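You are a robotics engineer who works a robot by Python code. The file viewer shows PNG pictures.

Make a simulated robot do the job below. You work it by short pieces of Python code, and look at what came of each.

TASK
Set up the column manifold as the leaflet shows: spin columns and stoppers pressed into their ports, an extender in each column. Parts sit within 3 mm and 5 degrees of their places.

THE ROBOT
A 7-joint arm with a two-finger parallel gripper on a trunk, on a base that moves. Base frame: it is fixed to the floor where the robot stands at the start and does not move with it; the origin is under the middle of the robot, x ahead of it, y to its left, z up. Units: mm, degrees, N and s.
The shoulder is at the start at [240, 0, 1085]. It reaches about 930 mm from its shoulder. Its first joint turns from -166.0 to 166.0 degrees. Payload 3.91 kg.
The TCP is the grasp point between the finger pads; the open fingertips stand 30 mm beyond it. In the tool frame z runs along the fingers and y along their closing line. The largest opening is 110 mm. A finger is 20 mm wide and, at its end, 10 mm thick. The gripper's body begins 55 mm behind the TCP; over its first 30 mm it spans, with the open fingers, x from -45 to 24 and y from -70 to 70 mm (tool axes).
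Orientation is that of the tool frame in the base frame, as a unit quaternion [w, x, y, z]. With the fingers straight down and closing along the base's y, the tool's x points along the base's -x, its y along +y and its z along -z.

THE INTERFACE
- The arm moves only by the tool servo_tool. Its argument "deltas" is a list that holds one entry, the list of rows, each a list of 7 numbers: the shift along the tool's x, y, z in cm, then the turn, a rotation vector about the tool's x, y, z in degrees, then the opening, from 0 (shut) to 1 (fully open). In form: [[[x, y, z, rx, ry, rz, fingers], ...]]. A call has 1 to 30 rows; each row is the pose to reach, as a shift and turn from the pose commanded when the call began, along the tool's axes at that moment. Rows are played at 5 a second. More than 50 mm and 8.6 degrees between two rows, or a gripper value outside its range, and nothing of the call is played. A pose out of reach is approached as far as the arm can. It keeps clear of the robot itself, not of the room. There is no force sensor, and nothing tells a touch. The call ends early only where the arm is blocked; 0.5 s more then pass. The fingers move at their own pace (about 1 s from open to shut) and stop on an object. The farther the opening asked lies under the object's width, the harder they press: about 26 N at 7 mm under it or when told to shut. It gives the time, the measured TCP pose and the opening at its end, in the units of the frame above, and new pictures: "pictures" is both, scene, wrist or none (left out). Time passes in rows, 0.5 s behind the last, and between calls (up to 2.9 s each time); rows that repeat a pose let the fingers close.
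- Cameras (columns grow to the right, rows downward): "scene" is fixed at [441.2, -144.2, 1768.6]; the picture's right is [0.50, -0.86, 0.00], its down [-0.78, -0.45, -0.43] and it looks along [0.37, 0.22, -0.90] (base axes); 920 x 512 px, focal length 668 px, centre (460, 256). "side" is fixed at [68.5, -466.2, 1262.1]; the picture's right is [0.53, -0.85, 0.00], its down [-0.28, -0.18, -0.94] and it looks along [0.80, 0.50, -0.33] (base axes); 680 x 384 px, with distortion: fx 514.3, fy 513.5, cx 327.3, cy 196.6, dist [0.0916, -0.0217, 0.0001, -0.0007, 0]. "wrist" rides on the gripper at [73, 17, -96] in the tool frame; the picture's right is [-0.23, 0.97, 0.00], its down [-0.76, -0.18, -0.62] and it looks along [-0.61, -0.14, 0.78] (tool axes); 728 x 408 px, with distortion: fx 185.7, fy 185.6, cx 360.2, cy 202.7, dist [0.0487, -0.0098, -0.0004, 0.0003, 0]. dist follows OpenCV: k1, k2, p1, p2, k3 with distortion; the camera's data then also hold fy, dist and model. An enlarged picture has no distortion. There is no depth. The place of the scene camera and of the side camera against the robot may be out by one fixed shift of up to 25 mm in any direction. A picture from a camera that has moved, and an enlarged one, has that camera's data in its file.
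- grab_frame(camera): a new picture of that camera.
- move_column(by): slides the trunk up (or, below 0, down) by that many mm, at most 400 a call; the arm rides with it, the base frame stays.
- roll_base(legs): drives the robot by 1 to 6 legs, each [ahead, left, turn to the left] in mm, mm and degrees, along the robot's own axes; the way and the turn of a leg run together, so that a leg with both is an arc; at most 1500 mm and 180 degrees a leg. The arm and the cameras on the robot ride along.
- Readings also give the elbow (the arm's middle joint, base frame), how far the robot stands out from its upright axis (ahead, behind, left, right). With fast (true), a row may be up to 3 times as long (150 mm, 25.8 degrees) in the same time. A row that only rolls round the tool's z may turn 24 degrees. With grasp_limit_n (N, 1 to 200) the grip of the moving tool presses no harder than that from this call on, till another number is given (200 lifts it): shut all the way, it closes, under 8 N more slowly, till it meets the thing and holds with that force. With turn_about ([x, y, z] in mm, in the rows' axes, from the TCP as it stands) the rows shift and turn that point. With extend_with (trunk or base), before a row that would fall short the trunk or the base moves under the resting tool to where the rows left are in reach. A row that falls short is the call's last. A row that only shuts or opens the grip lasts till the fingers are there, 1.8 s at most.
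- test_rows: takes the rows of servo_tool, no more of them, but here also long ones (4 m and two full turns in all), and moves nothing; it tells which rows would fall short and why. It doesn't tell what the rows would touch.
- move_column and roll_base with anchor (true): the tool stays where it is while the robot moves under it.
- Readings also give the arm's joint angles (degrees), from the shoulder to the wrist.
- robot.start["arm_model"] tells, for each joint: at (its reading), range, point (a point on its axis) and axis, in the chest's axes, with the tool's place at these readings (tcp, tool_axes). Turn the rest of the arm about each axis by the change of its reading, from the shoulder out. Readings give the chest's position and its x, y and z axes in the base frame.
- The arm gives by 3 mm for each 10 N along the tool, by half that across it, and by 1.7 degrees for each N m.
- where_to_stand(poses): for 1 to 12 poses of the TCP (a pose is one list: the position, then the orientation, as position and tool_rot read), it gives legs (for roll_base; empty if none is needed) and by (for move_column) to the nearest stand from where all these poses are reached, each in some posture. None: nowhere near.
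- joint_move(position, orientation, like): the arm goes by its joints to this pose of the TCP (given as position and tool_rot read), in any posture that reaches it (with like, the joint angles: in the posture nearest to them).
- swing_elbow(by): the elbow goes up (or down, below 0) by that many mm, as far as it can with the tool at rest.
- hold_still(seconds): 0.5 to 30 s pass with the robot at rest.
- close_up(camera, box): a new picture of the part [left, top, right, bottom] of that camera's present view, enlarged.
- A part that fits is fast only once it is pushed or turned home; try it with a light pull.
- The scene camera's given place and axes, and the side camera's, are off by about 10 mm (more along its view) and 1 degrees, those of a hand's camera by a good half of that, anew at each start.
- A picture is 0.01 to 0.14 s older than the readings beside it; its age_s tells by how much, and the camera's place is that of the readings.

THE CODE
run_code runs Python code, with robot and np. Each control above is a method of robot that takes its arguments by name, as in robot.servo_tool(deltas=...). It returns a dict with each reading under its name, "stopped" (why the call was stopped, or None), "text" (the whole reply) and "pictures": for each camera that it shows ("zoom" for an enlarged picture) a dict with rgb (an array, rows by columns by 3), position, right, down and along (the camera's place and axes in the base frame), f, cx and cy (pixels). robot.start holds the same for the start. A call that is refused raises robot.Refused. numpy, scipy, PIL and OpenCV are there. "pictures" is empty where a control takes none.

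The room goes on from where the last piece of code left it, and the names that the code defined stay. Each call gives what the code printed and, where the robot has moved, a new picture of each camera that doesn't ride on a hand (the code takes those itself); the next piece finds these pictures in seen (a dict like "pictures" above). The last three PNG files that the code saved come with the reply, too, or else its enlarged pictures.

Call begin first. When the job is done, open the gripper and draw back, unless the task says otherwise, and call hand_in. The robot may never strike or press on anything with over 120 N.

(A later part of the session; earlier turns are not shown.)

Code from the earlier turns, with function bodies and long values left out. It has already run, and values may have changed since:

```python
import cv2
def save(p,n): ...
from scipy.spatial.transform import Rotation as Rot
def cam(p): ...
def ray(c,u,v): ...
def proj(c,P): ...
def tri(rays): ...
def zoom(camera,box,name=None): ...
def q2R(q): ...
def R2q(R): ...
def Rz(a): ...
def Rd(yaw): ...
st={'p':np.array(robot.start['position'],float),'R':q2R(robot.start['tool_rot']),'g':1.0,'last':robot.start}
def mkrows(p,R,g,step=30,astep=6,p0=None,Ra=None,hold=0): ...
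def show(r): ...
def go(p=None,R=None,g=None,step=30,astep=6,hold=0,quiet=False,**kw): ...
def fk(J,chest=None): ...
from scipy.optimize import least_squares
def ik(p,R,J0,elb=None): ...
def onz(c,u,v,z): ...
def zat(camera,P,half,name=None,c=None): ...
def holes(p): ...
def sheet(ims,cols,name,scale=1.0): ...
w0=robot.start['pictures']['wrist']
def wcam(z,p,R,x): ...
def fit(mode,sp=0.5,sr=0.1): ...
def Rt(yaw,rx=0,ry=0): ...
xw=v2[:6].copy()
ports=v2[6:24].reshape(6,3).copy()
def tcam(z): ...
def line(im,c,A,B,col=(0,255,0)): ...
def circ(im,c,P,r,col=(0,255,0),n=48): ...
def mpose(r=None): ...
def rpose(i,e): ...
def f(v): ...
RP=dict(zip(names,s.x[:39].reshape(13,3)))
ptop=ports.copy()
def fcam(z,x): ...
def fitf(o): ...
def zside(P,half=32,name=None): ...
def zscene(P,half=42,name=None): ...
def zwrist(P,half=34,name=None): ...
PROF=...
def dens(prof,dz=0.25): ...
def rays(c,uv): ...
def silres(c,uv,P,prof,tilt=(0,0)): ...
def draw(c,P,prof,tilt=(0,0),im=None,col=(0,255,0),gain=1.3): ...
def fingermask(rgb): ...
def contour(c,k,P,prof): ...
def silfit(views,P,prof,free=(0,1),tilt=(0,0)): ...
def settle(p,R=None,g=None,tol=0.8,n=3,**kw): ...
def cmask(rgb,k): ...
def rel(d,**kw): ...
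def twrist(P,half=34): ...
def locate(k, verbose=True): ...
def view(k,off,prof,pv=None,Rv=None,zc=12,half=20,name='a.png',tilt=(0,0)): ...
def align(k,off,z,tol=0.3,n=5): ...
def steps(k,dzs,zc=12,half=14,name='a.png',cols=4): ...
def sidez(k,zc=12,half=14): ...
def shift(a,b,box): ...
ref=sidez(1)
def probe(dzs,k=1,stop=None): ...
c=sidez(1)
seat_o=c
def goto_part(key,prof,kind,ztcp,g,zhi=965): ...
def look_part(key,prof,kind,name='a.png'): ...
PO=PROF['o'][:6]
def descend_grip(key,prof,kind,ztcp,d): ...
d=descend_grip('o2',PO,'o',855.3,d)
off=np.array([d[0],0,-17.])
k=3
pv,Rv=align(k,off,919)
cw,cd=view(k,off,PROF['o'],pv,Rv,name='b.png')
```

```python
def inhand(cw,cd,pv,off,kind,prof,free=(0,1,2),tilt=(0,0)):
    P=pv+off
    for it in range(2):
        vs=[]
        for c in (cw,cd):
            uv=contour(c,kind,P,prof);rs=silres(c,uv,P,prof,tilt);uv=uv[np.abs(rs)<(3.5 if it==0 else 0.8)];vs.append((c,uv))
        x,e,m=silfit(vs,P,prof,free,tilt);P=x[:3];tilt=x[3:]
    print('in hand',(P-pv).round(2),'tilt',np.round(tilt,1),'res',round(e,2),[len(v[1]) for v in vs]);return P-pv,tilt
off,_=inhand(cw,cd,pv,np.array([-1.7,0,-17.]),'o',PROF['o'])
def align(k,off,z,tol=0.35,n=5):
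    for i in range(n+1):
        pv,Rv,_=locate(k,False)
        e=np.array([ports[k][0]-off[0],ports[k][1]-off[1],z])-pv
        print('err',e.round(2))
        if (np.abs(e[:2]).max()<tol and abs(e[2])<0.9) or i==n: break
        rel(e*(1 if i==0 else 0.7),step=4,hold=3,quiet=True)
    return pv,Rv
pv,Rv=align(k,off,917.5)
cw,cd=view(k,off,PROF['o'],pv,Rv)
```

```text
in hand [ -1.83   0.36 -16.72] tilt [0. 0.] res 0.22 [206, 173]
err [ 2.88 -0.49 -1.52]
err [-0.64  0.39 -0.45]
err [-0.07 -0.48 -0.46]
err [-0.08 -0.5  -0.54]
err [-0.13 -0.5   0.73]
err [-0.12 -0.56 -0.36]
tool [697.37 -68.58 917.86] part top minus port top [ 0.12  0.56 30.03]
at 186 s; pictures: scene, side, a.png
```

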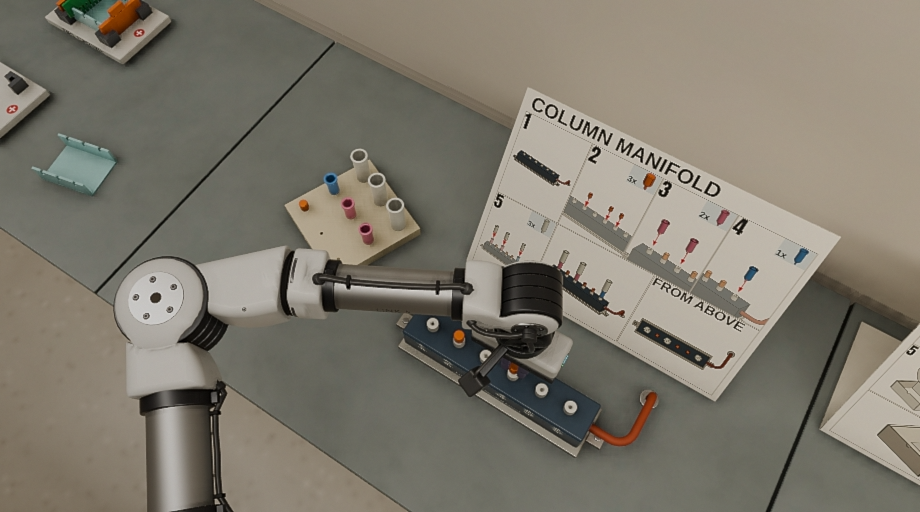

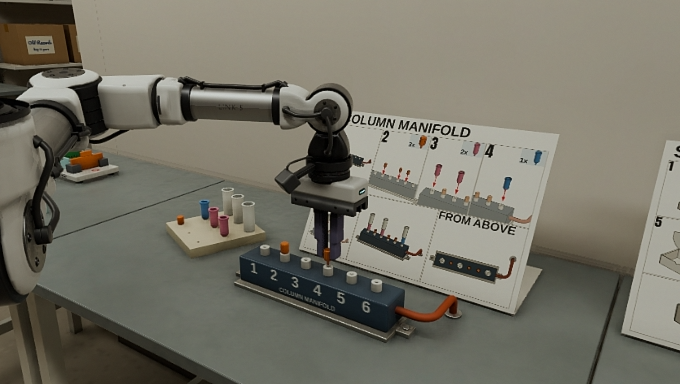

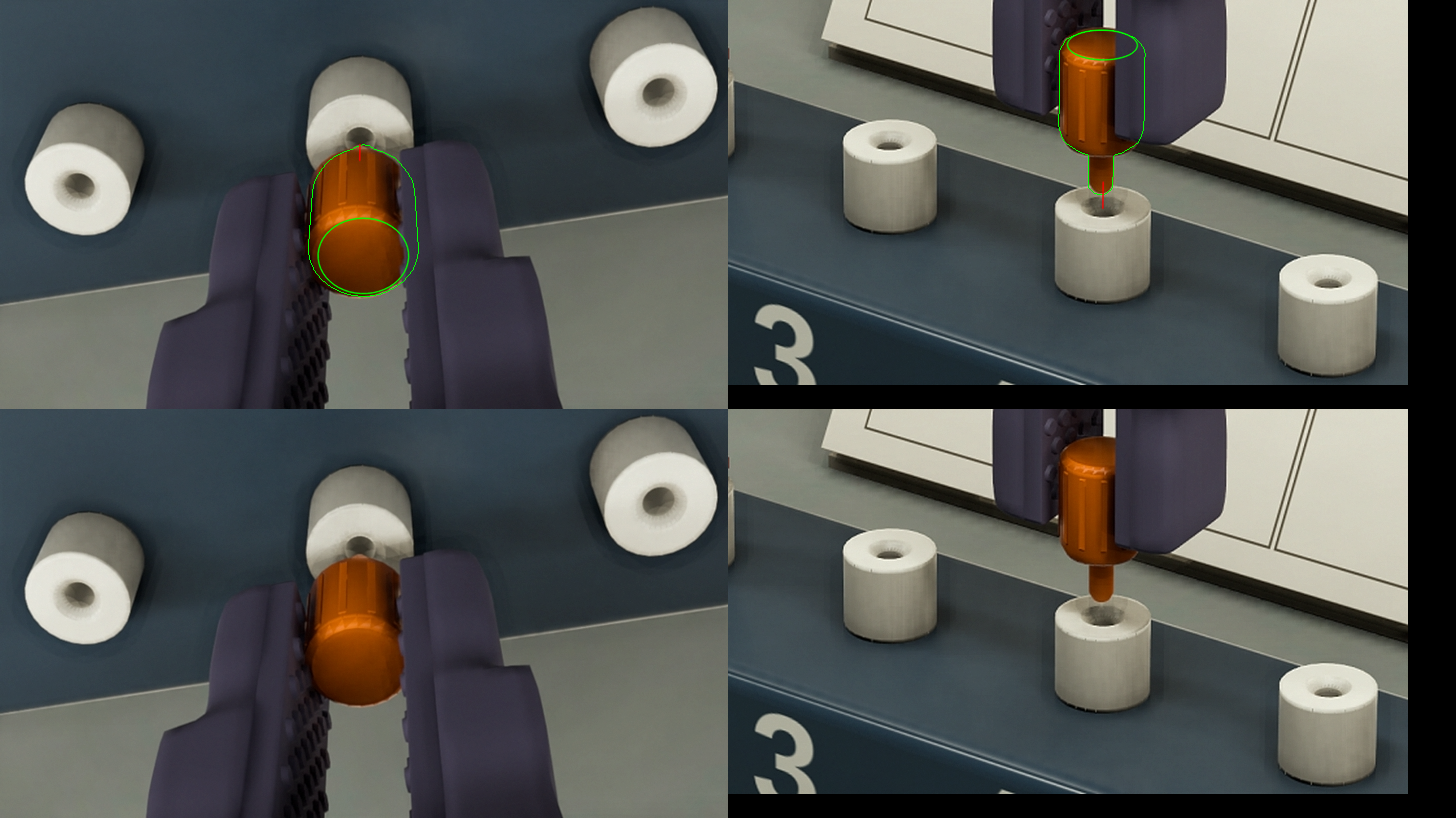

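```python
def part_top(c,kind,prof,P):
    uv=contour(c,kind,P,prof)
    x=P.copy()
    for lim in (4,0.8):
        u=uv[np.abs(silres(c,uv,x,prof))<lim]
        rt=np.array([c['right'][0],c['right'][1],0]);rt/=np.linalg.norm(rt)
        f=lambda v:silres(c,u,P+v[0]*rt+(0,0,v[1]),prof)
        s=least_squares(f,[(x-P)@rt,x[2]-P[2]],loss='cauchy',f_scale=0.3);x=P+s.x[0]*rt+(0,0,s.x[1])
    return s.x[0],x[2]
def lshift(a,b,box,mx=10,my=70):
    x0,y0,x1,y1=box;H,W=a['rgb'].shape[:2]
    A=a['rgb'].astype(np.float32);B=b['rgb'].astype(np.float32)
    X0,Y0=max(0,x0-mx),max(0,y0-my)
    m=cv2.matchTemplate(B[Y0:min(H,y1+my),X0:min(W,x1+mx)],A[y0:y1,x0:x1],cv2.TM_CCOEFF_NORMED);j,i=np.unravel_index(m.argmax(),m.shape)
    dy=0.5*(m[j-1,i]-m[j+1,i])/(m[j-1,i]-2*m[j,i]+m[j+1,i]) if 0<j<m.shape[0]-1 else 0
    return i+X0-x0,j+Y0+dy-y0
def insert(k,dzs,kind,prof,off,zc=12,half=14,name='a.png',base=None):
    ims=[];out=[]
    for dz in dzs:
        r=rel((0,0,dz),step=1.5,hold=2,quiet=True);pv,Rv,_=locate(k,False);c=sidez(k,zc,half)
        P=np.array([ptop[k][0],ptop[k][1],pv[2]+off[2]]);lat,zt=part_top(c,kind,prof,P) if kind else (0,0)
        print('cmd',st['p'].round(1),'vis',pv.round(2),'lag %.2f'%(pv[2]-st['p'][2]),'| part lat %.2f top above port %.2f'%(lat,zt-ptop[k][2]),'open',r['opening'],r['stopped'] or '')
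        ims.append(np.clip(c['rgb'][:,170:510]*1.4,0,255).astype(np.uint8));out.append((st['p'][2],pv[2],zt))
        if r['stopped']: break
    sheet(ims[-8:],4,name);return out
print('first stopper',np.array(part_top(seat_o,'o',PO,ptop[1]+(0,0,18)))-(0,871.1))
rel((0,0.6,0),quiet=True)
o=insert(k,[-2,-3,-4,-2,-2,-5],'o',PO,off)
```

```text
first stopper [-0.04638452 18.46363513]
cmd [697.1 -68.1 915.6] vis [696.03 -68.18 915.71] lag 0.07 | part lat -1.58 top above port 27.38 open 12.4 
cmd [697.1 -68.1 912.6] vis [696.91 -67.84 913.24] lag 0.60 | part lat -1.29 top above port 25.37 open 12.4 
cmd [697.1 -68.1 908.6] vis [697.34 -68.3  910.13] lag 1.48 | part lat -0.61 top above port 22.57 open 12.4 
cmd [697.1 -68.1 906.6] vis [697.56 -68.42 907.8 ] lag 1.16 | part lat -0.37 top above port 20.36 open 12.4 
cmd [697.1 -68.1 904.6] vis [697.59 -68.56 905.65] lag 1.01 | part lat -0.31 top above port 18.19 open 12.4 
cmd [697.1 -68.1 899.6] vis [697.77 -68.63 905.9 ] lag 6.26 | part lat 0.03 top above port 18.13 open 12.4
at 192 s; pictures: scene, side, a.png
```

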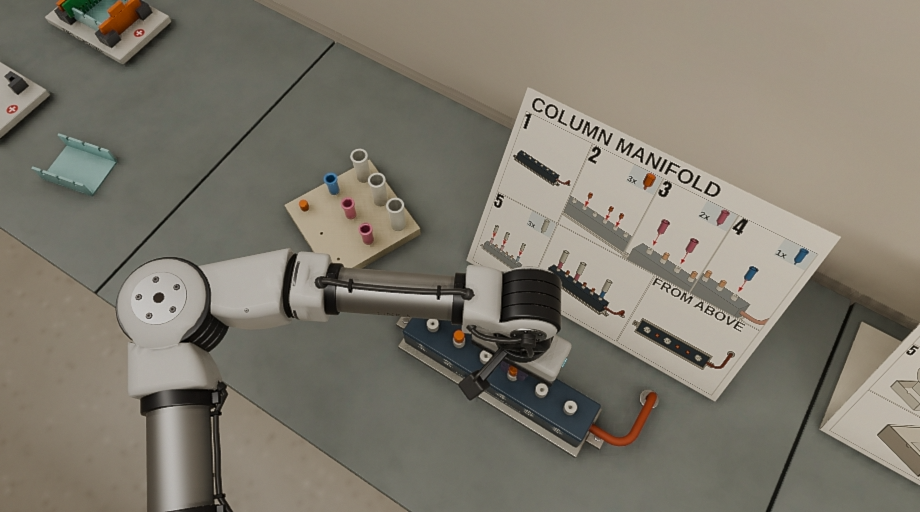

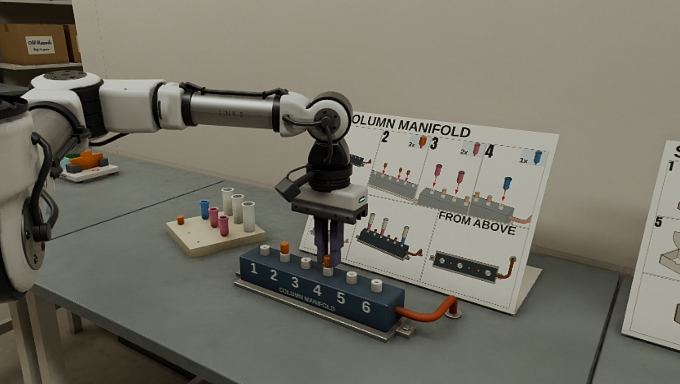

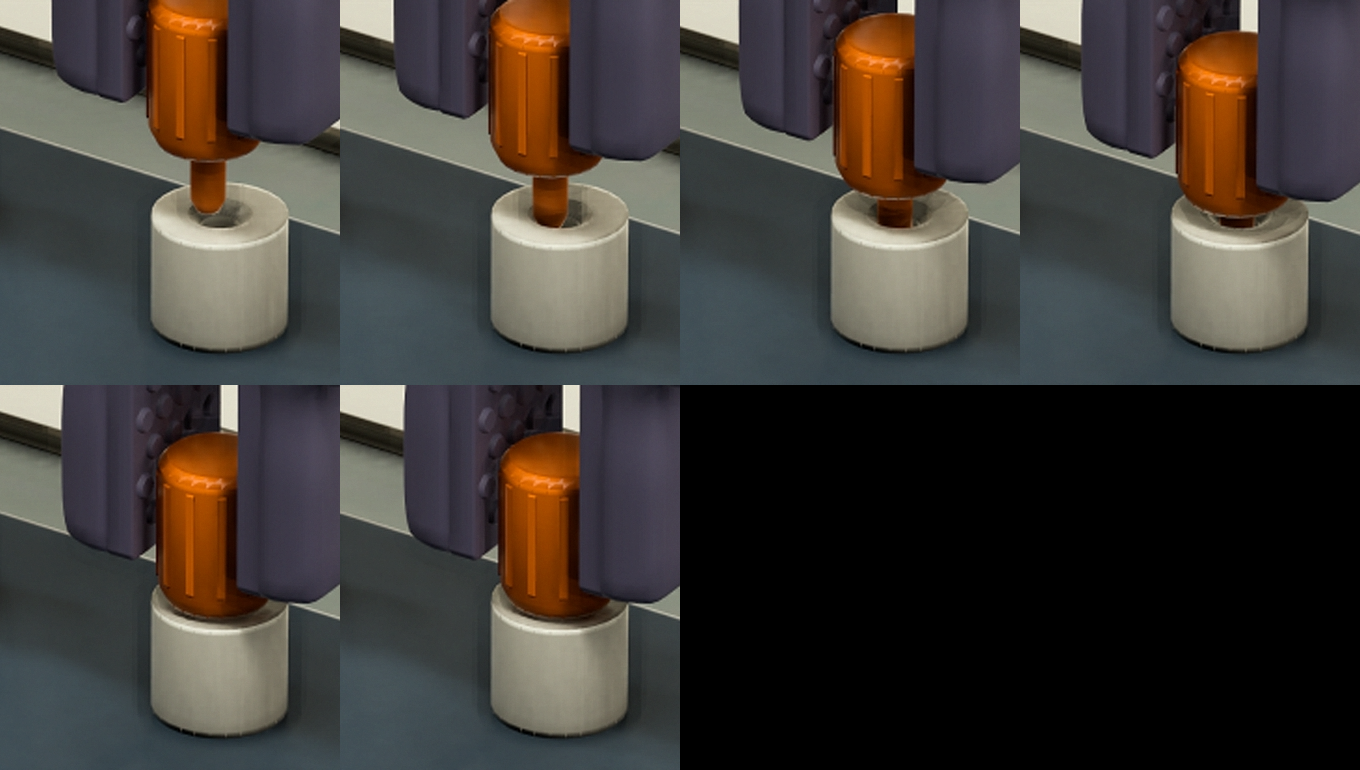

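```python
rel((0.4,-0.4,0),quiet=True)
o=insert(k,[6,1.2,0.8],'o',PO,off)
```

```text
cmd [697.5 -68.5 905.6] vis [697.81 -68.66 905.8 ] lag 0.15 | part lat 0.02 top above port 18.19 open 12.4 
cmd [697.5 -68.5 906.8] vis [697.89 -68.65 905.62] lag -1.23 | part lat 0.01 top above port 18.20 open 12.4 
cmd [697.5 -68.5 907.6] vis [697.8  -68.66 905.87] lag -1.78 | part lat 0.00 top above port 18.21 open 12.4
at 195 s; pictures: scene, side, a.png
```

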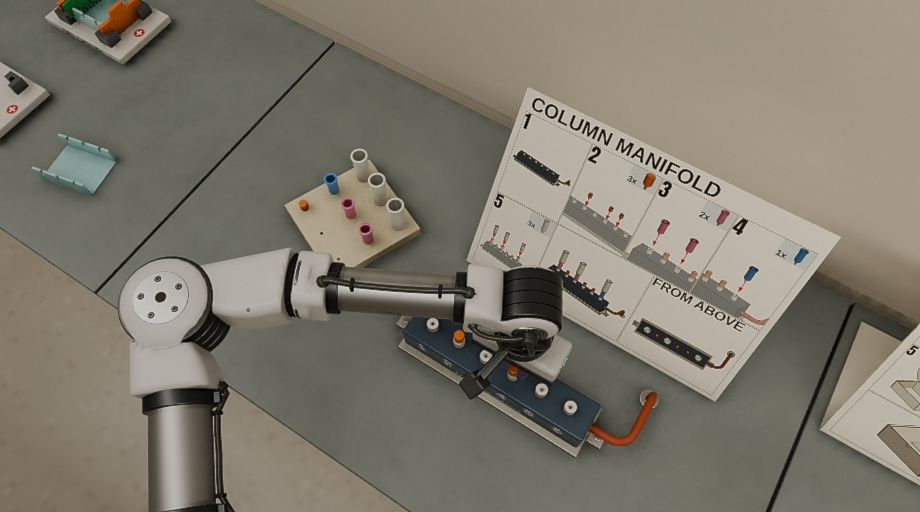

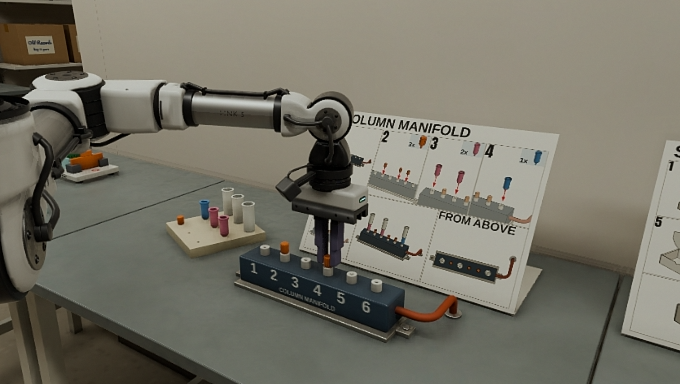

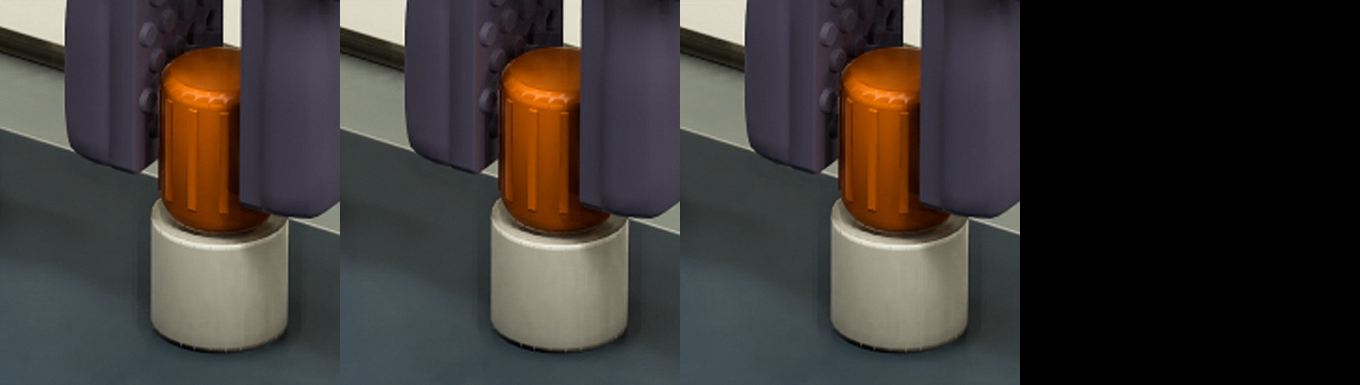

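```python
rel((0,0,-4),step=2,hold=1,quiet=True);rel((0,0,2),step=2,hold=1,quiet=True)
go(g=0.31,hold=3,quiet=True);rel((0,0,25),step=8,quiet=True)
print('after release',np.array(part_top(sidez(k),'o',PO,ptop[k]+(0,0,18)))-(0,871.1))
def descend_grip(key,prof,kind,ztcp,d):
    rel((d[0]*0.5,d[1]*0.5,ztcp-st['p'][2]),step=8,hold=3)
    for i in range(3):
        d=look_part(key,prof,kind)
        if (abs(d[1])<0.5 and abs(d[0])<1.5) or i==2: break
        rel((d[0]*0.5,d[1]*0.6,0),hold=3,quiet=True)
    return d
d=goto_part('o1',PO,'o',855.5,0.31)
d=descend_grip('o1',PO,'o',855.3,d)
assert abs(d[1])<1.3 and abs(d[0])<3
r=go(g=0.0,hold=4)
r=rel((0,0,15),step=4,quiet=True)
r=go((st['p'][0],st['p'][1],965),quiet=True)
off=np.array([d[0],0,-17.])
k=4
go((ports[k][0]-off[0],ports[k][1],965),quiet=True)
go((ports[k][0]-off[0],ports[k][1],923),step=10,hold=3)
pv,Rv,_=locate(k);cw,cd=view(k,off,PROF['o'],pv,Rv,name='b.png')
off,_=inhand(cw,cd,pv,off,'o',PROF['o'])
pv,Rv=align(k,off,917.5,tol=0.5,n=3);print(st['p'])
cw,cd=view(k,off,PROF['o'],pv,Rv,name='b.png')
```

```text
after release [-0.21411443 18.48672519]
t 205.4 pos [780.7, 356.8, 885.5] cmd [784.1 358.1 886.5] rot err [ 0.11 -0.11  0.  ] open 34.6 stop None elbow [423.0, 314.1, 1083.2] J [-65.3, 91.5, 89.6, 63.8, -91.1, -90.9, 1.5] chest [139.6, 0.8, 1073.7]
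part minus tcp [  1.41  -0.21 -47.5 ] fit 0.09
t 206.9 pos [784.7, 358.1, 856.5] cmd [784.8 358.  855.3] rot err [0.11 0.   0.  ] open 34.6 stop None elbow [425.3, 312.7, 1067.6] J [-64.8, 88.9, 90.4, 62.9, -89.1, -89.1, 1.9] chest [139.6, 0.8, 1073.6]
part minus tcp [ -0.16  -1.54 -18.5 ] fit 0.16
part minus tcp [ -0.64  -0.06 -17.3 ] fit 0.09
t 209.6 pos [783.5, 357.5, 855.2] cmd [784.8 357.1 855.3] rot err [ 0.11 -0.11  0.  ] open 12.8 stop None elbow [425.3, 312.7, 1067.6] J [-64.9, 88.9, 90.4, 63.3, -89.1, -89.1, 1.6] chest [139.6, 0.8, 1073.7]
t 217.4 pos [696.5, -113.5, 923.5] cmd [ 694.5 -112.9  923. ] rot err [0.11 0.   0.  ] open 12.8 stop None elbow [530.9, 209.4, 1119.2] J [-41.3, 96.3, 87.4, 109.7, -96.7, -90.4, -68.6] chest [140.0, -0.5, 1081.5]
ports seen [np.int64(5), np.int64(6), np.int64(6), np.int64(3), np.int64(5)] corr [-0.25  0.78 -0.27 -0.    0.    0.02] res 3.39
tool [ 696.25 -112.72  923.23] part top minus port top [ 1.76  0.14 35.13]
in hand [ -0.96   0.28 -16.52] tilt [0. 0.] res 0.23 [220, 166]
err [-1.44 -0.41 -5.73]
err [ 1.35  1.07 -0.31]
err [ 0.5  -0.73 -0.01]
err [ 0.06  0.23 -0.07]
[ 694.33819155 -113.01815552  917.04672308]
tool [ 694.76 -113.37  917.57] part top minus port top [-0.06 -0.23 29.95]
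at 220 s; pictures: scene, side, a.png, b.png
```

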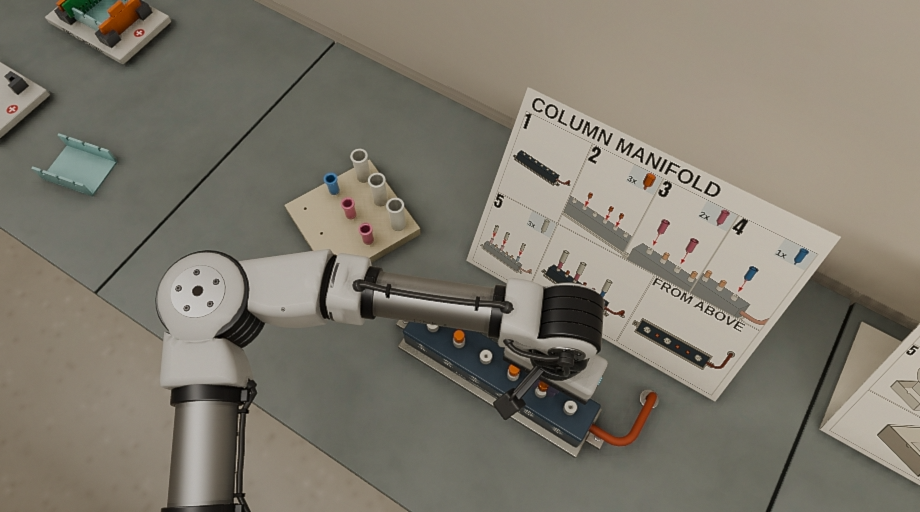

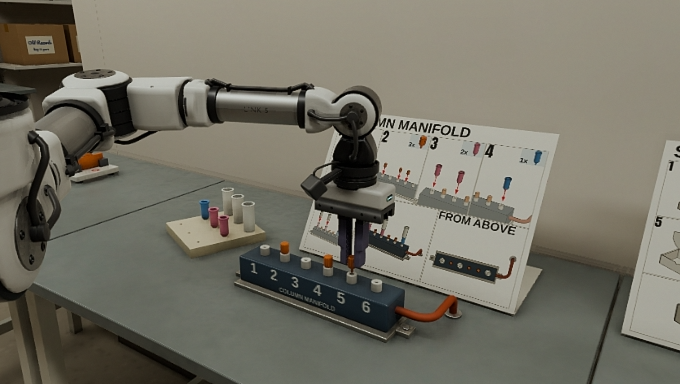

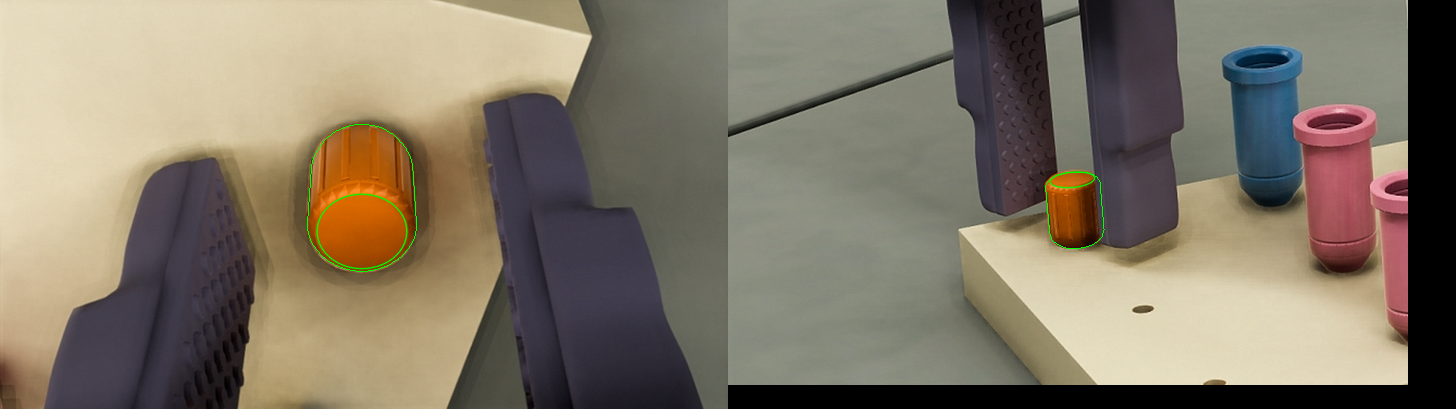

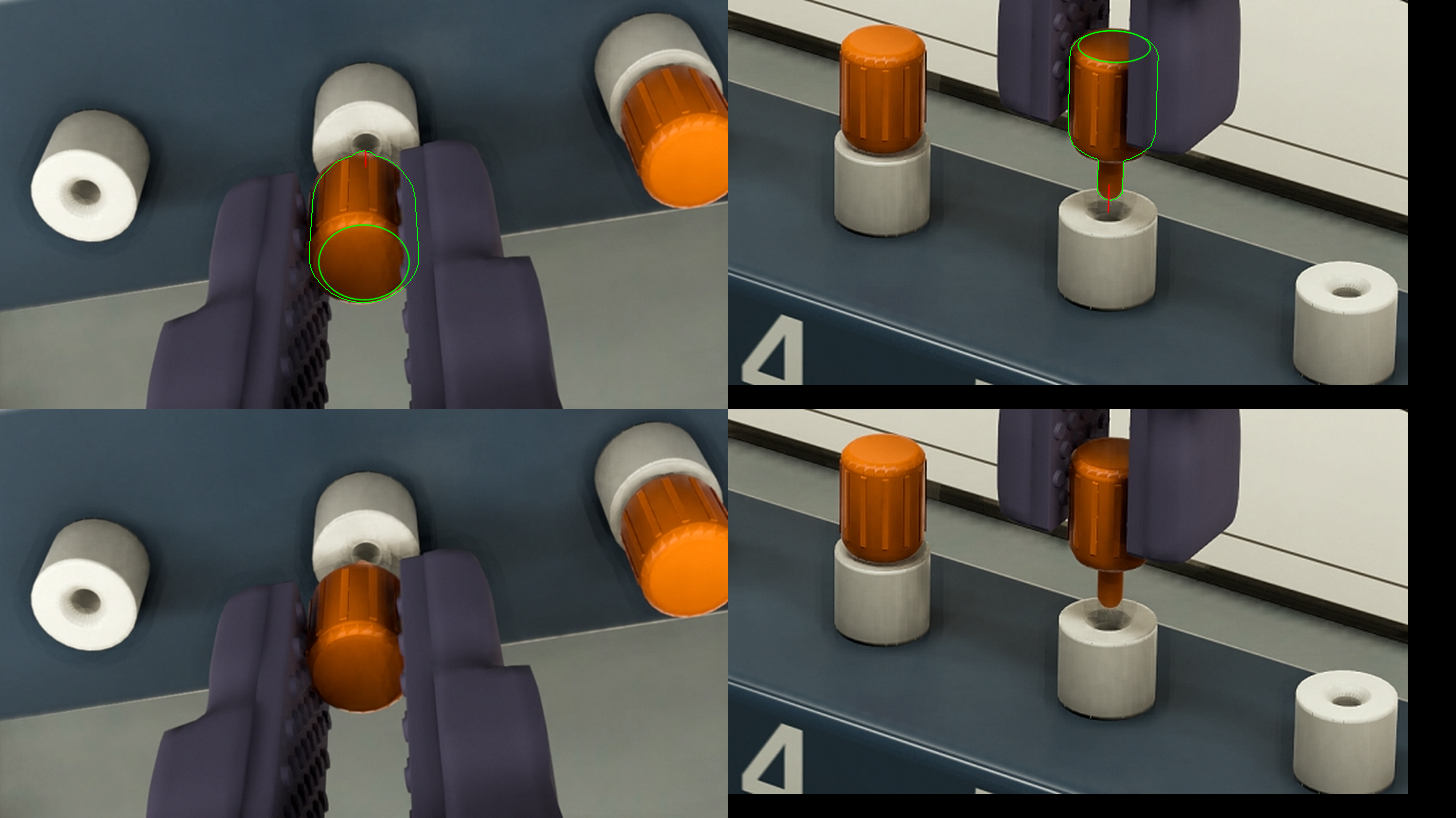

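```python
rel((0.3,0,0),quiet=True)
o=insert(k,[-2,-3,-4,-2,-1.4,-5,6,1.2,0.8],'o',PO,off)
```

```text
cmd [ 694.6 -113.   915. ] vis [ 695.72 -112.83  916.08] lag 1.03 | part lat 0.29 top above port 28.73 open 12.8 
cmd [ 694.6 -113.   912. ] vis [ 695.3  -111.95  912.48] lag 0.43 | part lat -0.74 top above port 25.27 open 12.8 
cmd [ 694.6 -113.   908. ] vis [ 695.46 -112.54  909.05] lag 1.00 | part lat -0.13 top above port 21.82 open 12.8 
cmd [ 694.6 -113.   906. ] vis [ 695.37 -112.74  905.6 ] lag -0.44 | part lat 0.01 top above port 18.54 open 12.8 
cmd [ 694.6 -113.   904.6] vis [ 695.4  -112.71  905.55] lag 0.90 | part lat 0.04 top above port 18.28 open 12.8 
cmd [ 694.6 -113.   899.6] vis [ 695.4  -112.72  905.58] lag 5.94 | part lat 0.09 top above port 18.24 open 12.8 
cmd [ 694.6 -113.   905.6] vis [ 695.35 -112.73  905.66] lag 0.01 | part lat 0.04 top above port 18.30 open 12.8 
cmd [ 694.6 -113.   906.8] vis [ 695.33 -112.71  905.71] lag -1.14 | part lat 0.06 top above port 18.31 open 12.8 
cmd [ 694.6 -113.   907.6] vis [ 695.4  -112.63  905.57] lag -2.07 | part lat 0.03 top above port 18.32 open 12.8
at 229 s; pictures: scene, side, a.png
```

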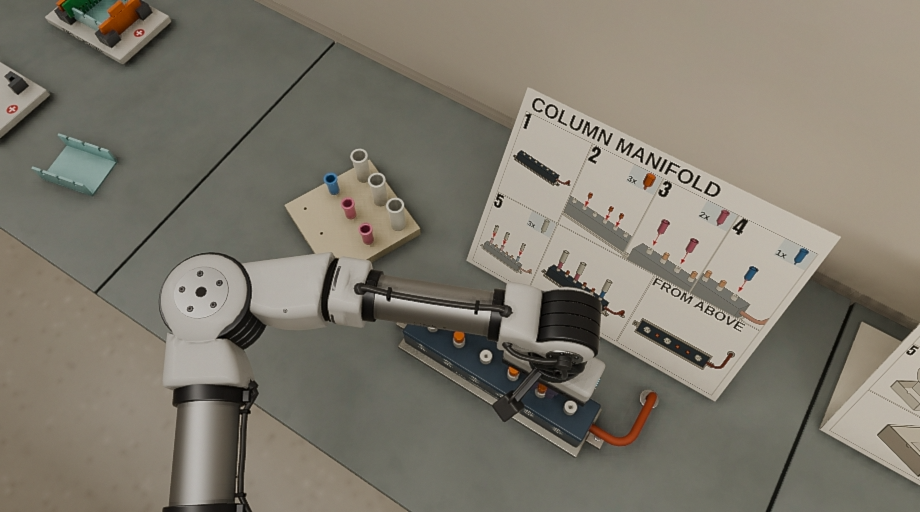

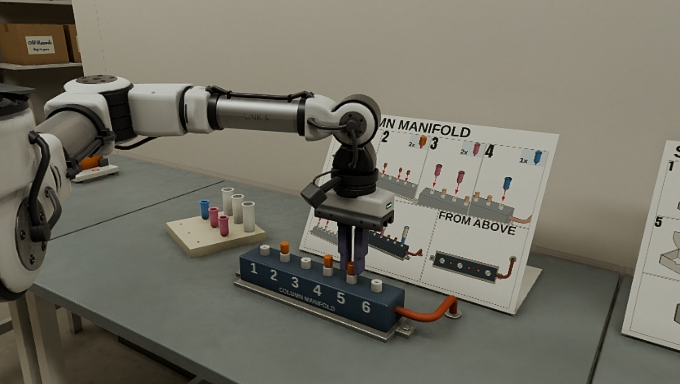

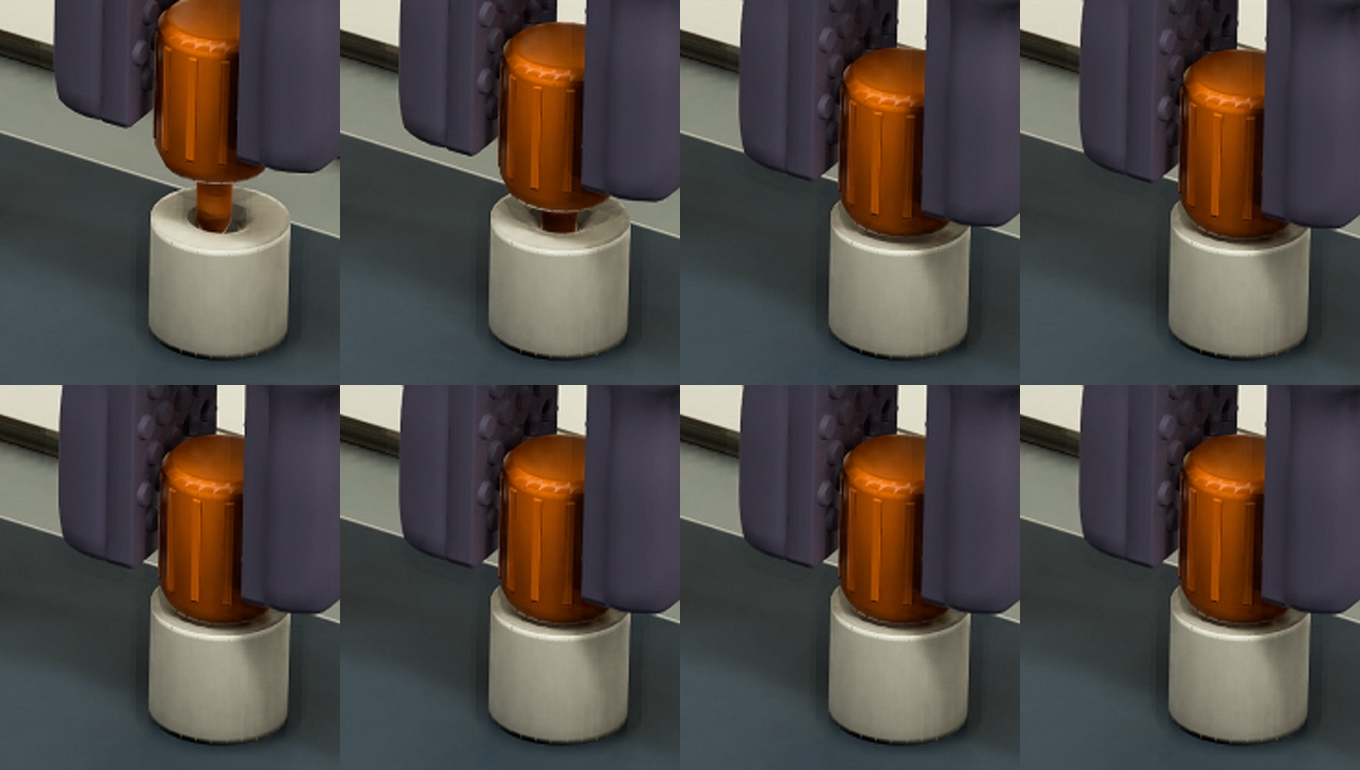

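```python
def release(g):
    rel((0,0,-4),step=2,hold=1,quiet=True);rel((0,0,2),step=2,hold=1,quiet=True)
    go(g=g,hold=3,quiet=True);rel((0,0,25),step=8,quiet=True)
release(0.31)
print('after release',np.array(part_top(sidez(k),'o',PO,ptop[k]+(0,0,18)))-(0,871.1))
PC=PROF['c']
d=goto_part('p2',PC,'p',880.5,0.37)
d=descend_grip('p2',PC,'p',880.5,d)
```

```text
after release [-0.15648453 18.50749332]
t 239.0 pos [782.8, 236.0, 912.0] cmd [783.2 235.5 912.6] rot err [ 0.   -0.11  0.  ] open 40.6 stop None elbow [430.1, 309.3, 1093.9] J [-64.0, 92.2, 87.1, 81.1, -91.8, -93.1, -17.1] chest [140.0, 0.5, 1079.6]
part minus tcp [  1.19  -1.72 -48.54] fit 0.55
t 240.7 pos [783.9, 233.6, 882.2] cmd [783.8 234.6 880.5] rot err [ 0.   -0.11  0.  ] open 40.6 stop None elbow [427.9, 307.7, 1083.7] J [-64.0, 91.1, 89.6, 81.3, -91.1, -90.5, -17.3] chest [141.3, 0.0, 1075.1]
part minus tcp [  0.19  -0.79 -18.74] fit 0.29
part minus tcp [ -0.09  -0.69 -18.34] fit 0.4
part minus tcp [  0.87  -1.25 -17.34] fit 0.6
at 243 s; pictures: scene, side, a.png
```

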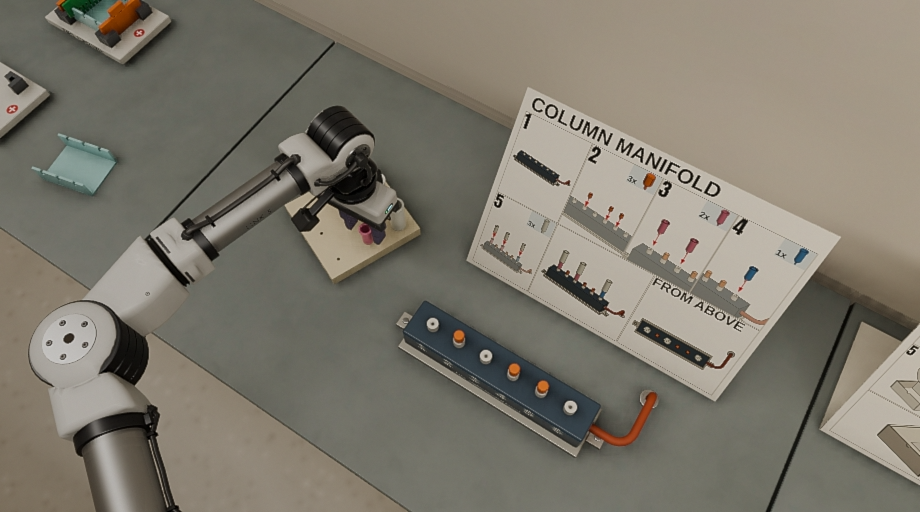

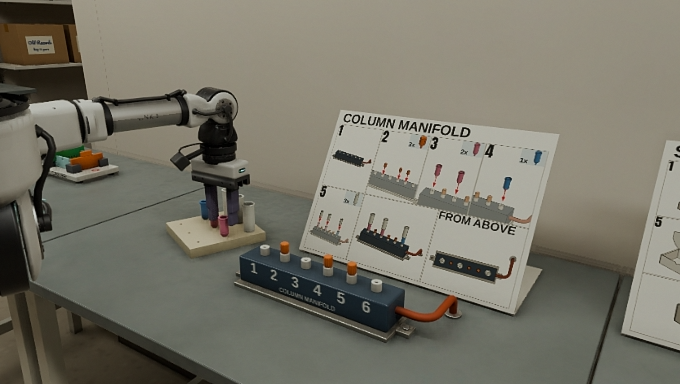

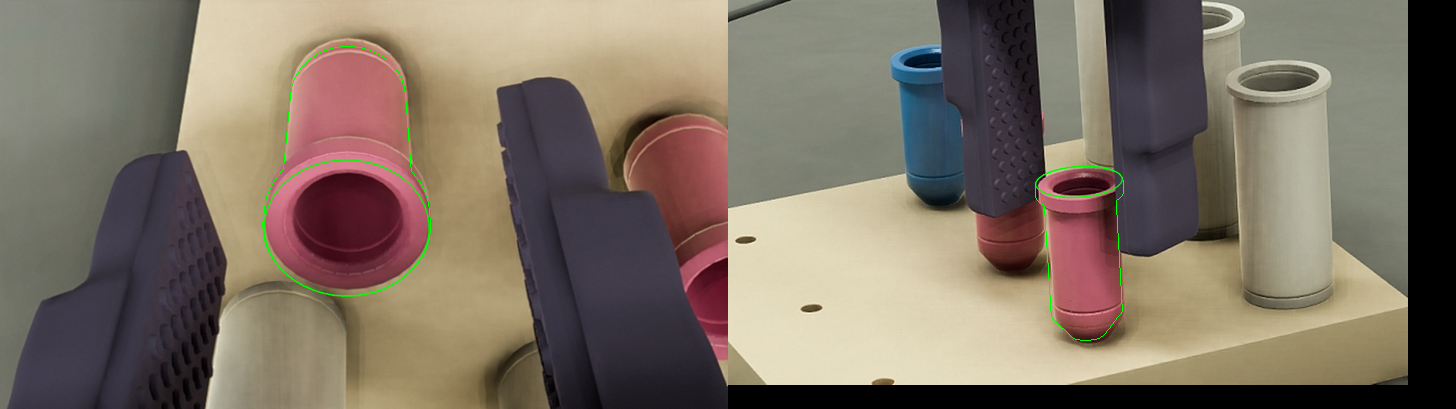

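```python
P=RP['p2'];cw=zwrist(P+(0,0,-10));cd=zside(P+(0,0,-15),20)
ims=[]
for c in (cw,cd):
    uv=contour(c,'p',P,PC);im=c['rgb'].copy()
    for u,v in uv: im[int(v),int(u)]=(0,255,0)
    ims.append(im)
sheet(ims,2,'a.png');print(st['p'],st['last']['position'])
```

```text
[783.8539562  233.75329826 880.5       ] [782.5, 233.9, 880.8]
at 243 s; pictures: a.png
```

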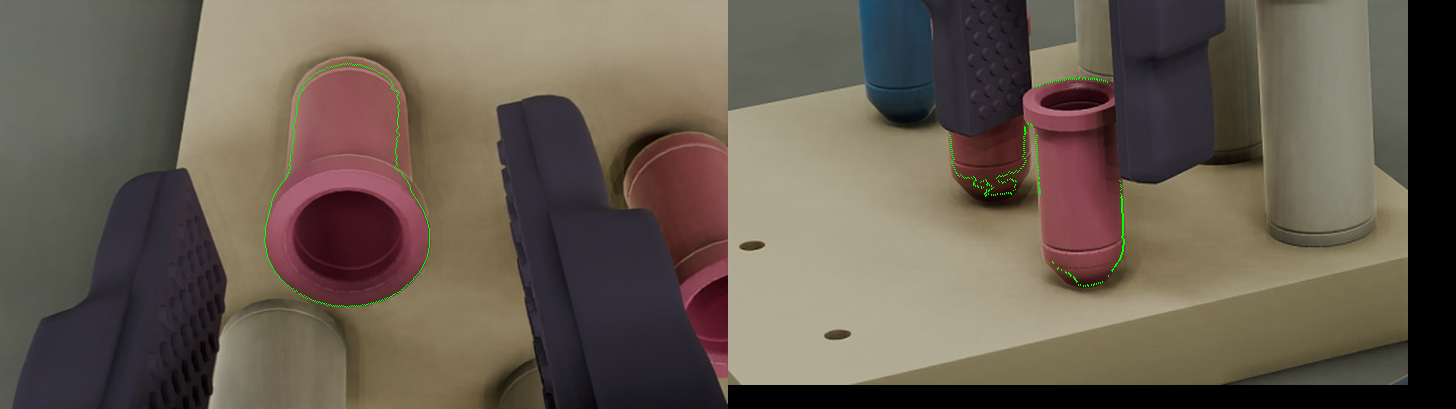

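```python
def cmask(rgb,k):
    im=cv2.GaussianBlur(rgb,(0,0),0.8);h=cv2.cvtColor(im,cv2.COLOR_RGB2HSV).astype(int);H,S_,V=h[...,0],h[...,1],h[...,2]
    if k=='o': return (H>=2)&(H<=20)&(S_>170)&(V>25)
    if k=='p': return ((H>=160)|(H<=10))&(S_>62)&(V>30)
    if k=='b': return (H>=85)&(H<=112)&(S_>60)&(V>45)
for kk in ('p1','p2','b'): RP[kk][2]=862.6
for i in range(3):
    d=look_part('p2',PC,'p')
    if abs(d[1])<0.5: break
    rel((d[0]*0.5,d[1]*0.7,0),hold=3)
```

```text
part minus tcp [  0.5   -0.99 -18.2 ] fit 0.08
t 243.4 pos [784.0, 233.9, 882.0] cmd [784.1 233.1 880.5] rot err [ 0.   -0.11  0.  ] open 40.6 stop None elbow [430.3, 306.2, 1080.4] J [-63.9, 91.0, 89.6, 81.3, -91.0, -90.4, -17.4] chest [141.3, 0.0, 1075.1]
part minus tcp [  0.76  -0.27 -19.4 ] fit 0.11
at 243 s; pictures: scene, side, a.png
```

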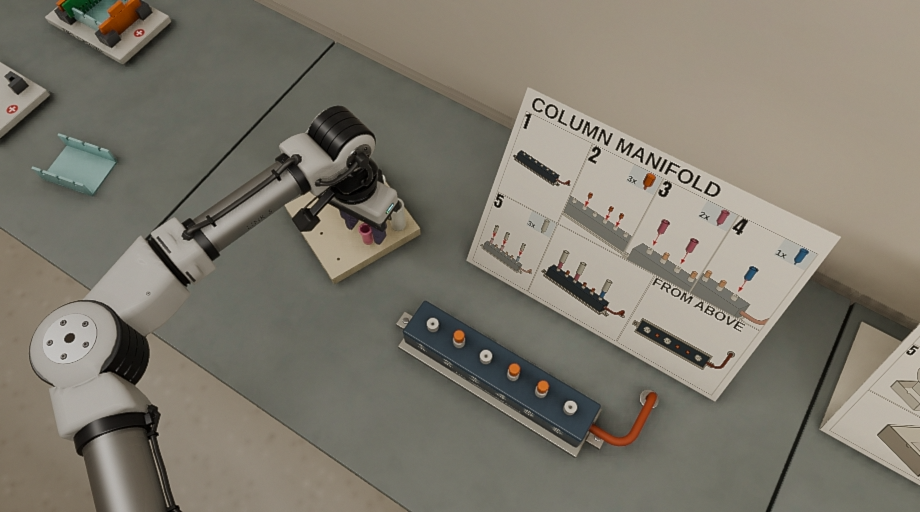

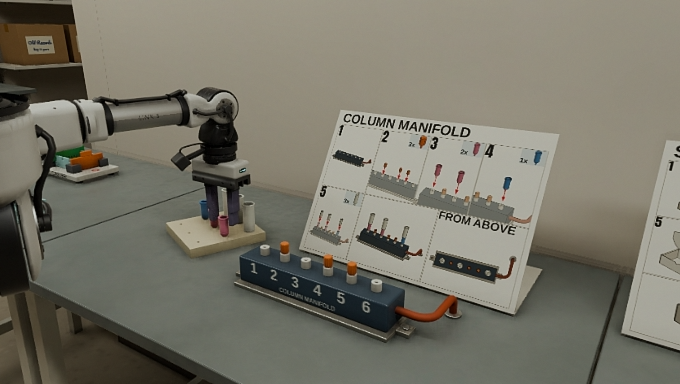

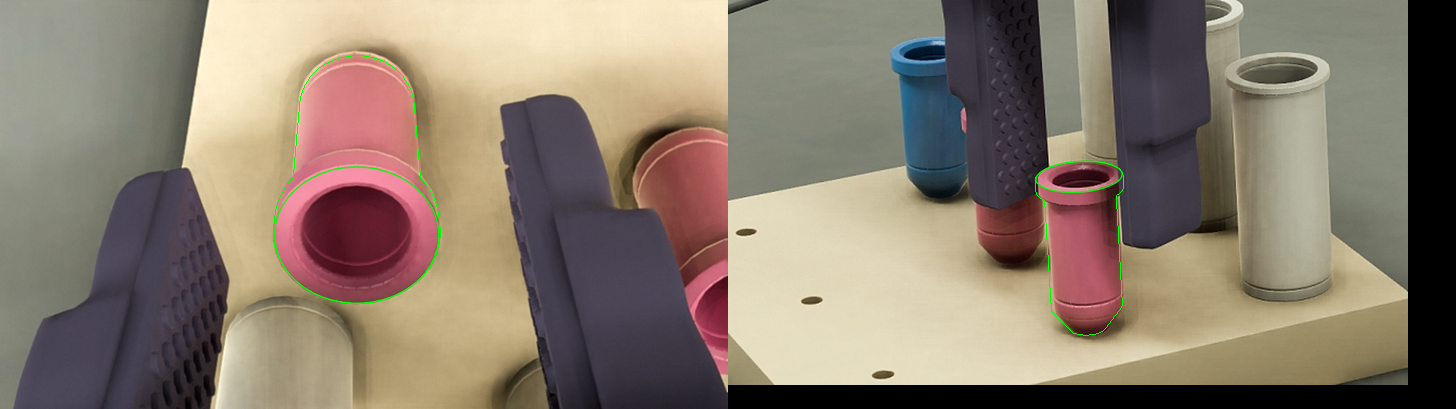

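```python
r=go(g=0.0,hold=4)
r=rel((0,0,15),step=4,quiet=True)
r=go((st['p'][0],st['p'][1],985),step=20,quiet=True)
off=np.array([d[0],0.2,-18.5])
k=0
go((ports[k][0]-off[0],ports[k][1],985),step=25,quiet=True)
go((ports[k][0]-off[0],ports[k][1],950),step=10,hold=3)
PROF['c']=[(0,10.8),(-0.4,11),(-3.3,11),(-3.4,9),(-36.5,9),(-42,4.5),(-42.1,2.05),(-50,2.05),(-51,1.2)]
pv,Rv,_=locate(k);cw,cd=view(k,off,PROF['c'],pv,Rv,zc=28,half=28)
```

```text
t 245.2 pos [784.0, 233.9, 882.1] cmd [784.1 233.1 880.5] rot err [ 0.   -0.11  0.  ] open 20.4 stop None elbow [430.3, 306.2, 1080.4] J [-63.9, 91.0, 89.6, 81.3, -91.0, -90.4, -17.4] chest [141.3, 0.0, 1075.1]
t 251.4 pos [700.1, 63.2, 948.0] cmd [699.5  63.6 950. ] rot err [ 0.   -0.11  0.  ] open 20.4 stop None elbow [430.9, 303.6, 1126.3] J [-63.5, 97.3, 83.3, 110.1, -99.1, -93.6, -47.3] chest [140.0, -0.3, 1074.1]
ports seen [np.int64(3)] corr [-0.77 -0.55  0.01 -0.01  0.01 -0.01] res 0.06
tool [699.33  62.65 948.01] part top minus port top [-0.12 -0.8  58.41]
at 251 s; pictures: scene, side, a.png
```

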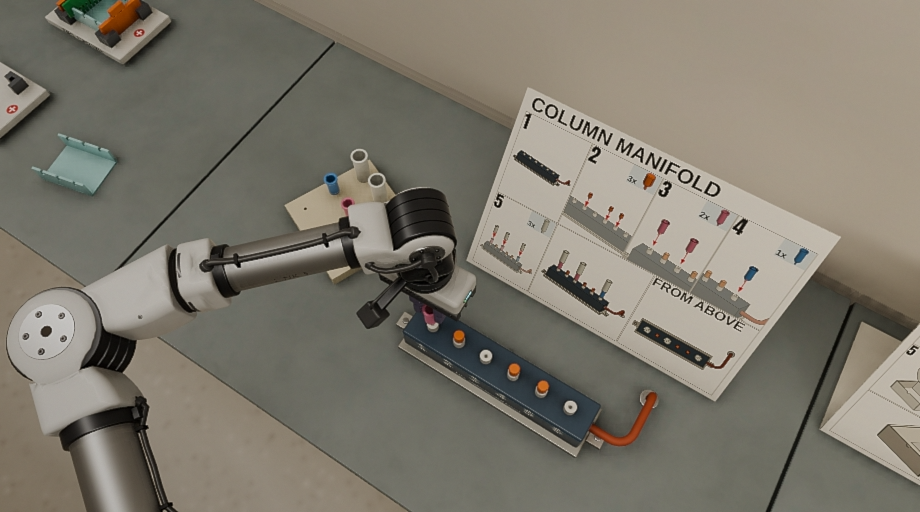

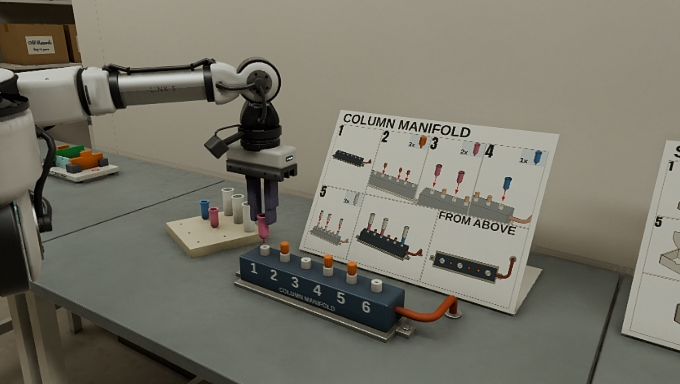

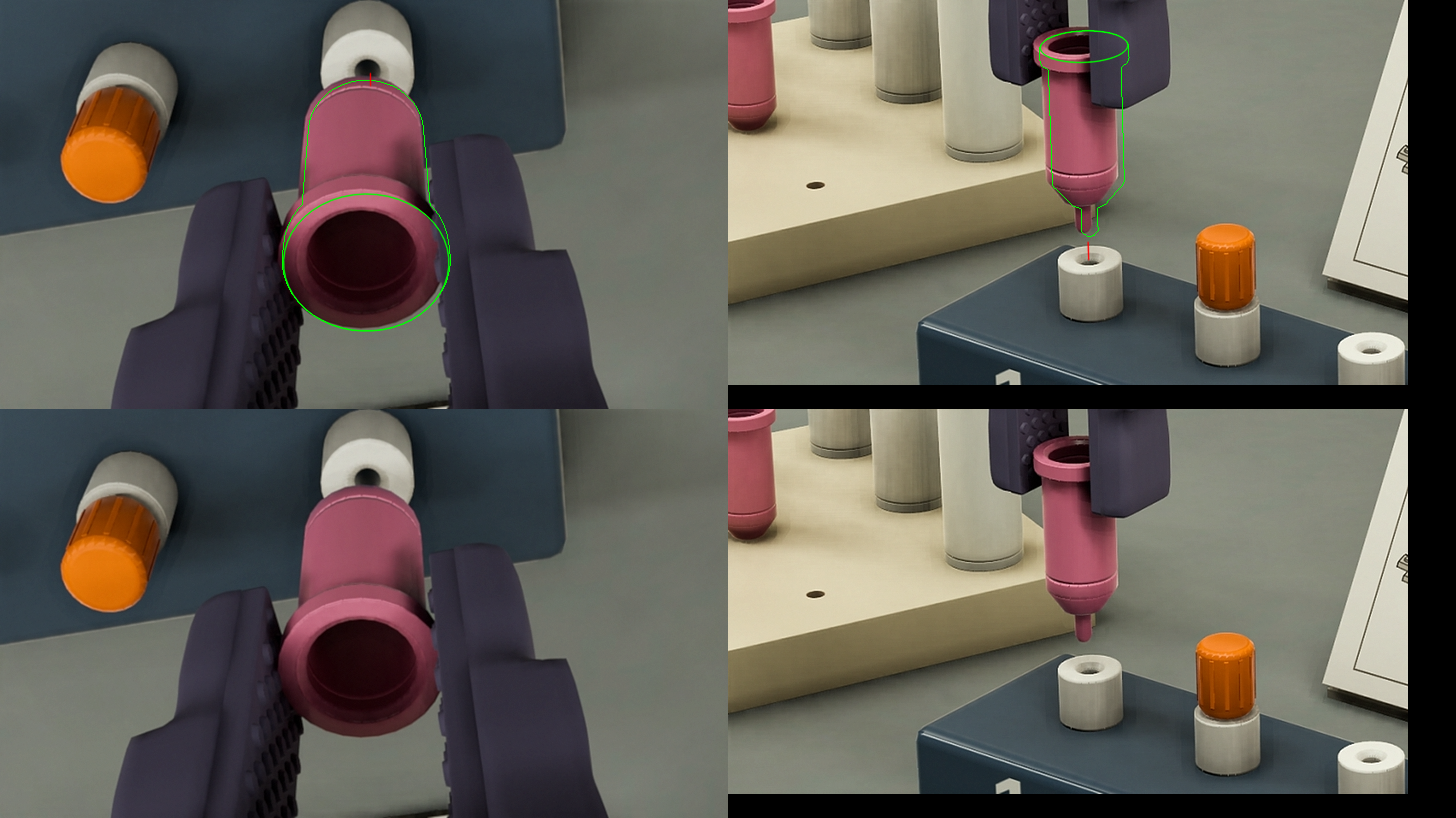

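```python
seated={1:('o',PO,18.45),3:('o',PO,18.45),4:('o',PO,18.45)}
def locate(k,verbose=True):
    pm,R=mpose();o=[];sil=[];zz=[];wc=wcam(w0,pm,R,xw)
    for j in range(6):
        if abs(j-k)>3: continue
        if j in seated:
            kind,prof,h=seated[j];P=ptop[j]+(0,0,h)
            z=zat('wrist',P+(0,0,-8),34,c=wc);c=wcam(z,pm,R,xw);c['rgb']=z['rgb']
            try: uv=contour(c,kind,P,prof)
            except Exception: continue
            uv=uv[np.abs(silres(c,uv,P,prof))<3]
            if len(uv)>60: sil.append((j,cam(z),uv[::max(1,len(uv)//80)],P,prof))
        elif j!=k:
            z=zat('wrist',ports[j],34,c=wc)
            for h in holes(z):
                c=wcam(z,pm,R,xw);P=onz(c,h[0],h[1],869.9)
                rr=np.sqrt(h[2]/np.pi)*((ports[j]-c['position'])@c['along'])/z['f']
                if np.linalg.norm(ports[j]-P)<6 and 1.3<rr<2.8: o.append((j,cam(z),np.array(h[:2])))
    def f(v):
        Q=Rot.from_rotvec(v[3:],degrees=True).as_matrix()@R
        return np.r_[np.concatenate([proj(wcam(z,pm+v[:3],Q,xw),ports[j])-uv for j,z,uv in o]+[silres(wcam(z,pm+v[:3],Q,xw),uv,P,prof)/0.6 for j,z,uv,P,prof in sil]+[[]]),v[:3]/1.0,v[3:]/0.15]
    s=least_squares(f,np.zeros(6),loss='soft_l1')
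    if verbose: print('holes',[j+1 for j,_,_ in o],'sil',[x[0]+1 for x in sil],'corr',s.x.round(2),'res',np.median(np.abs(s.fun[:-6])).round(2))
    return pm+s.x[:3],Rot.from_rotvec(s.x[3:],degrees=True).as_matrix()@R,None
PROF['c']=[(0,10.8),(-0.4,11),(-3.3,11),(-3.4,9),(-36.5,9),(-42,4.6),(-42.1,2.05),(-49.7,2.05),(-50.7,1.2)]
pv,Rv,_=locate(k);cw,cd=view(k,off,PROF['c'],pv,Rv,zc=28,half=28)
o2,tl=inhand(cw,cd,pv,off,'p',PROF['c'],(0,1,2,3,4))
def tipof(P,tl,L): return P+Rot.from_rotvec([tl[0],tl[1],0],degrees=True).apply([0,0,-L])
print('tip - port',(tipof(pv+o2,tl,50.7)-ptop[k]).round(2))
cw,cd=view(k,o2,PROF['c'],pv,Rv,zc=28,half=28,tilt=tl)
```

```text
holes [3] sil [2, 4] corr [-1.53  0.04  0.78 -0.05  0.04  0.11] res 0.16
tool [698.57  63.24 948.78] part top minus port top [-0.89 -0.21 59.18]
in hand [ -0.59  -0.07 -17.57] tilt [0.2 0. ] res 0.12 [440, 295]
tip - port [-2.24 -0.33  9.41]
tool [698.57  63.24 948.78] part top minus port top [-2.24 -0.48 60.11]
at 251 s; pictures: a.png
```

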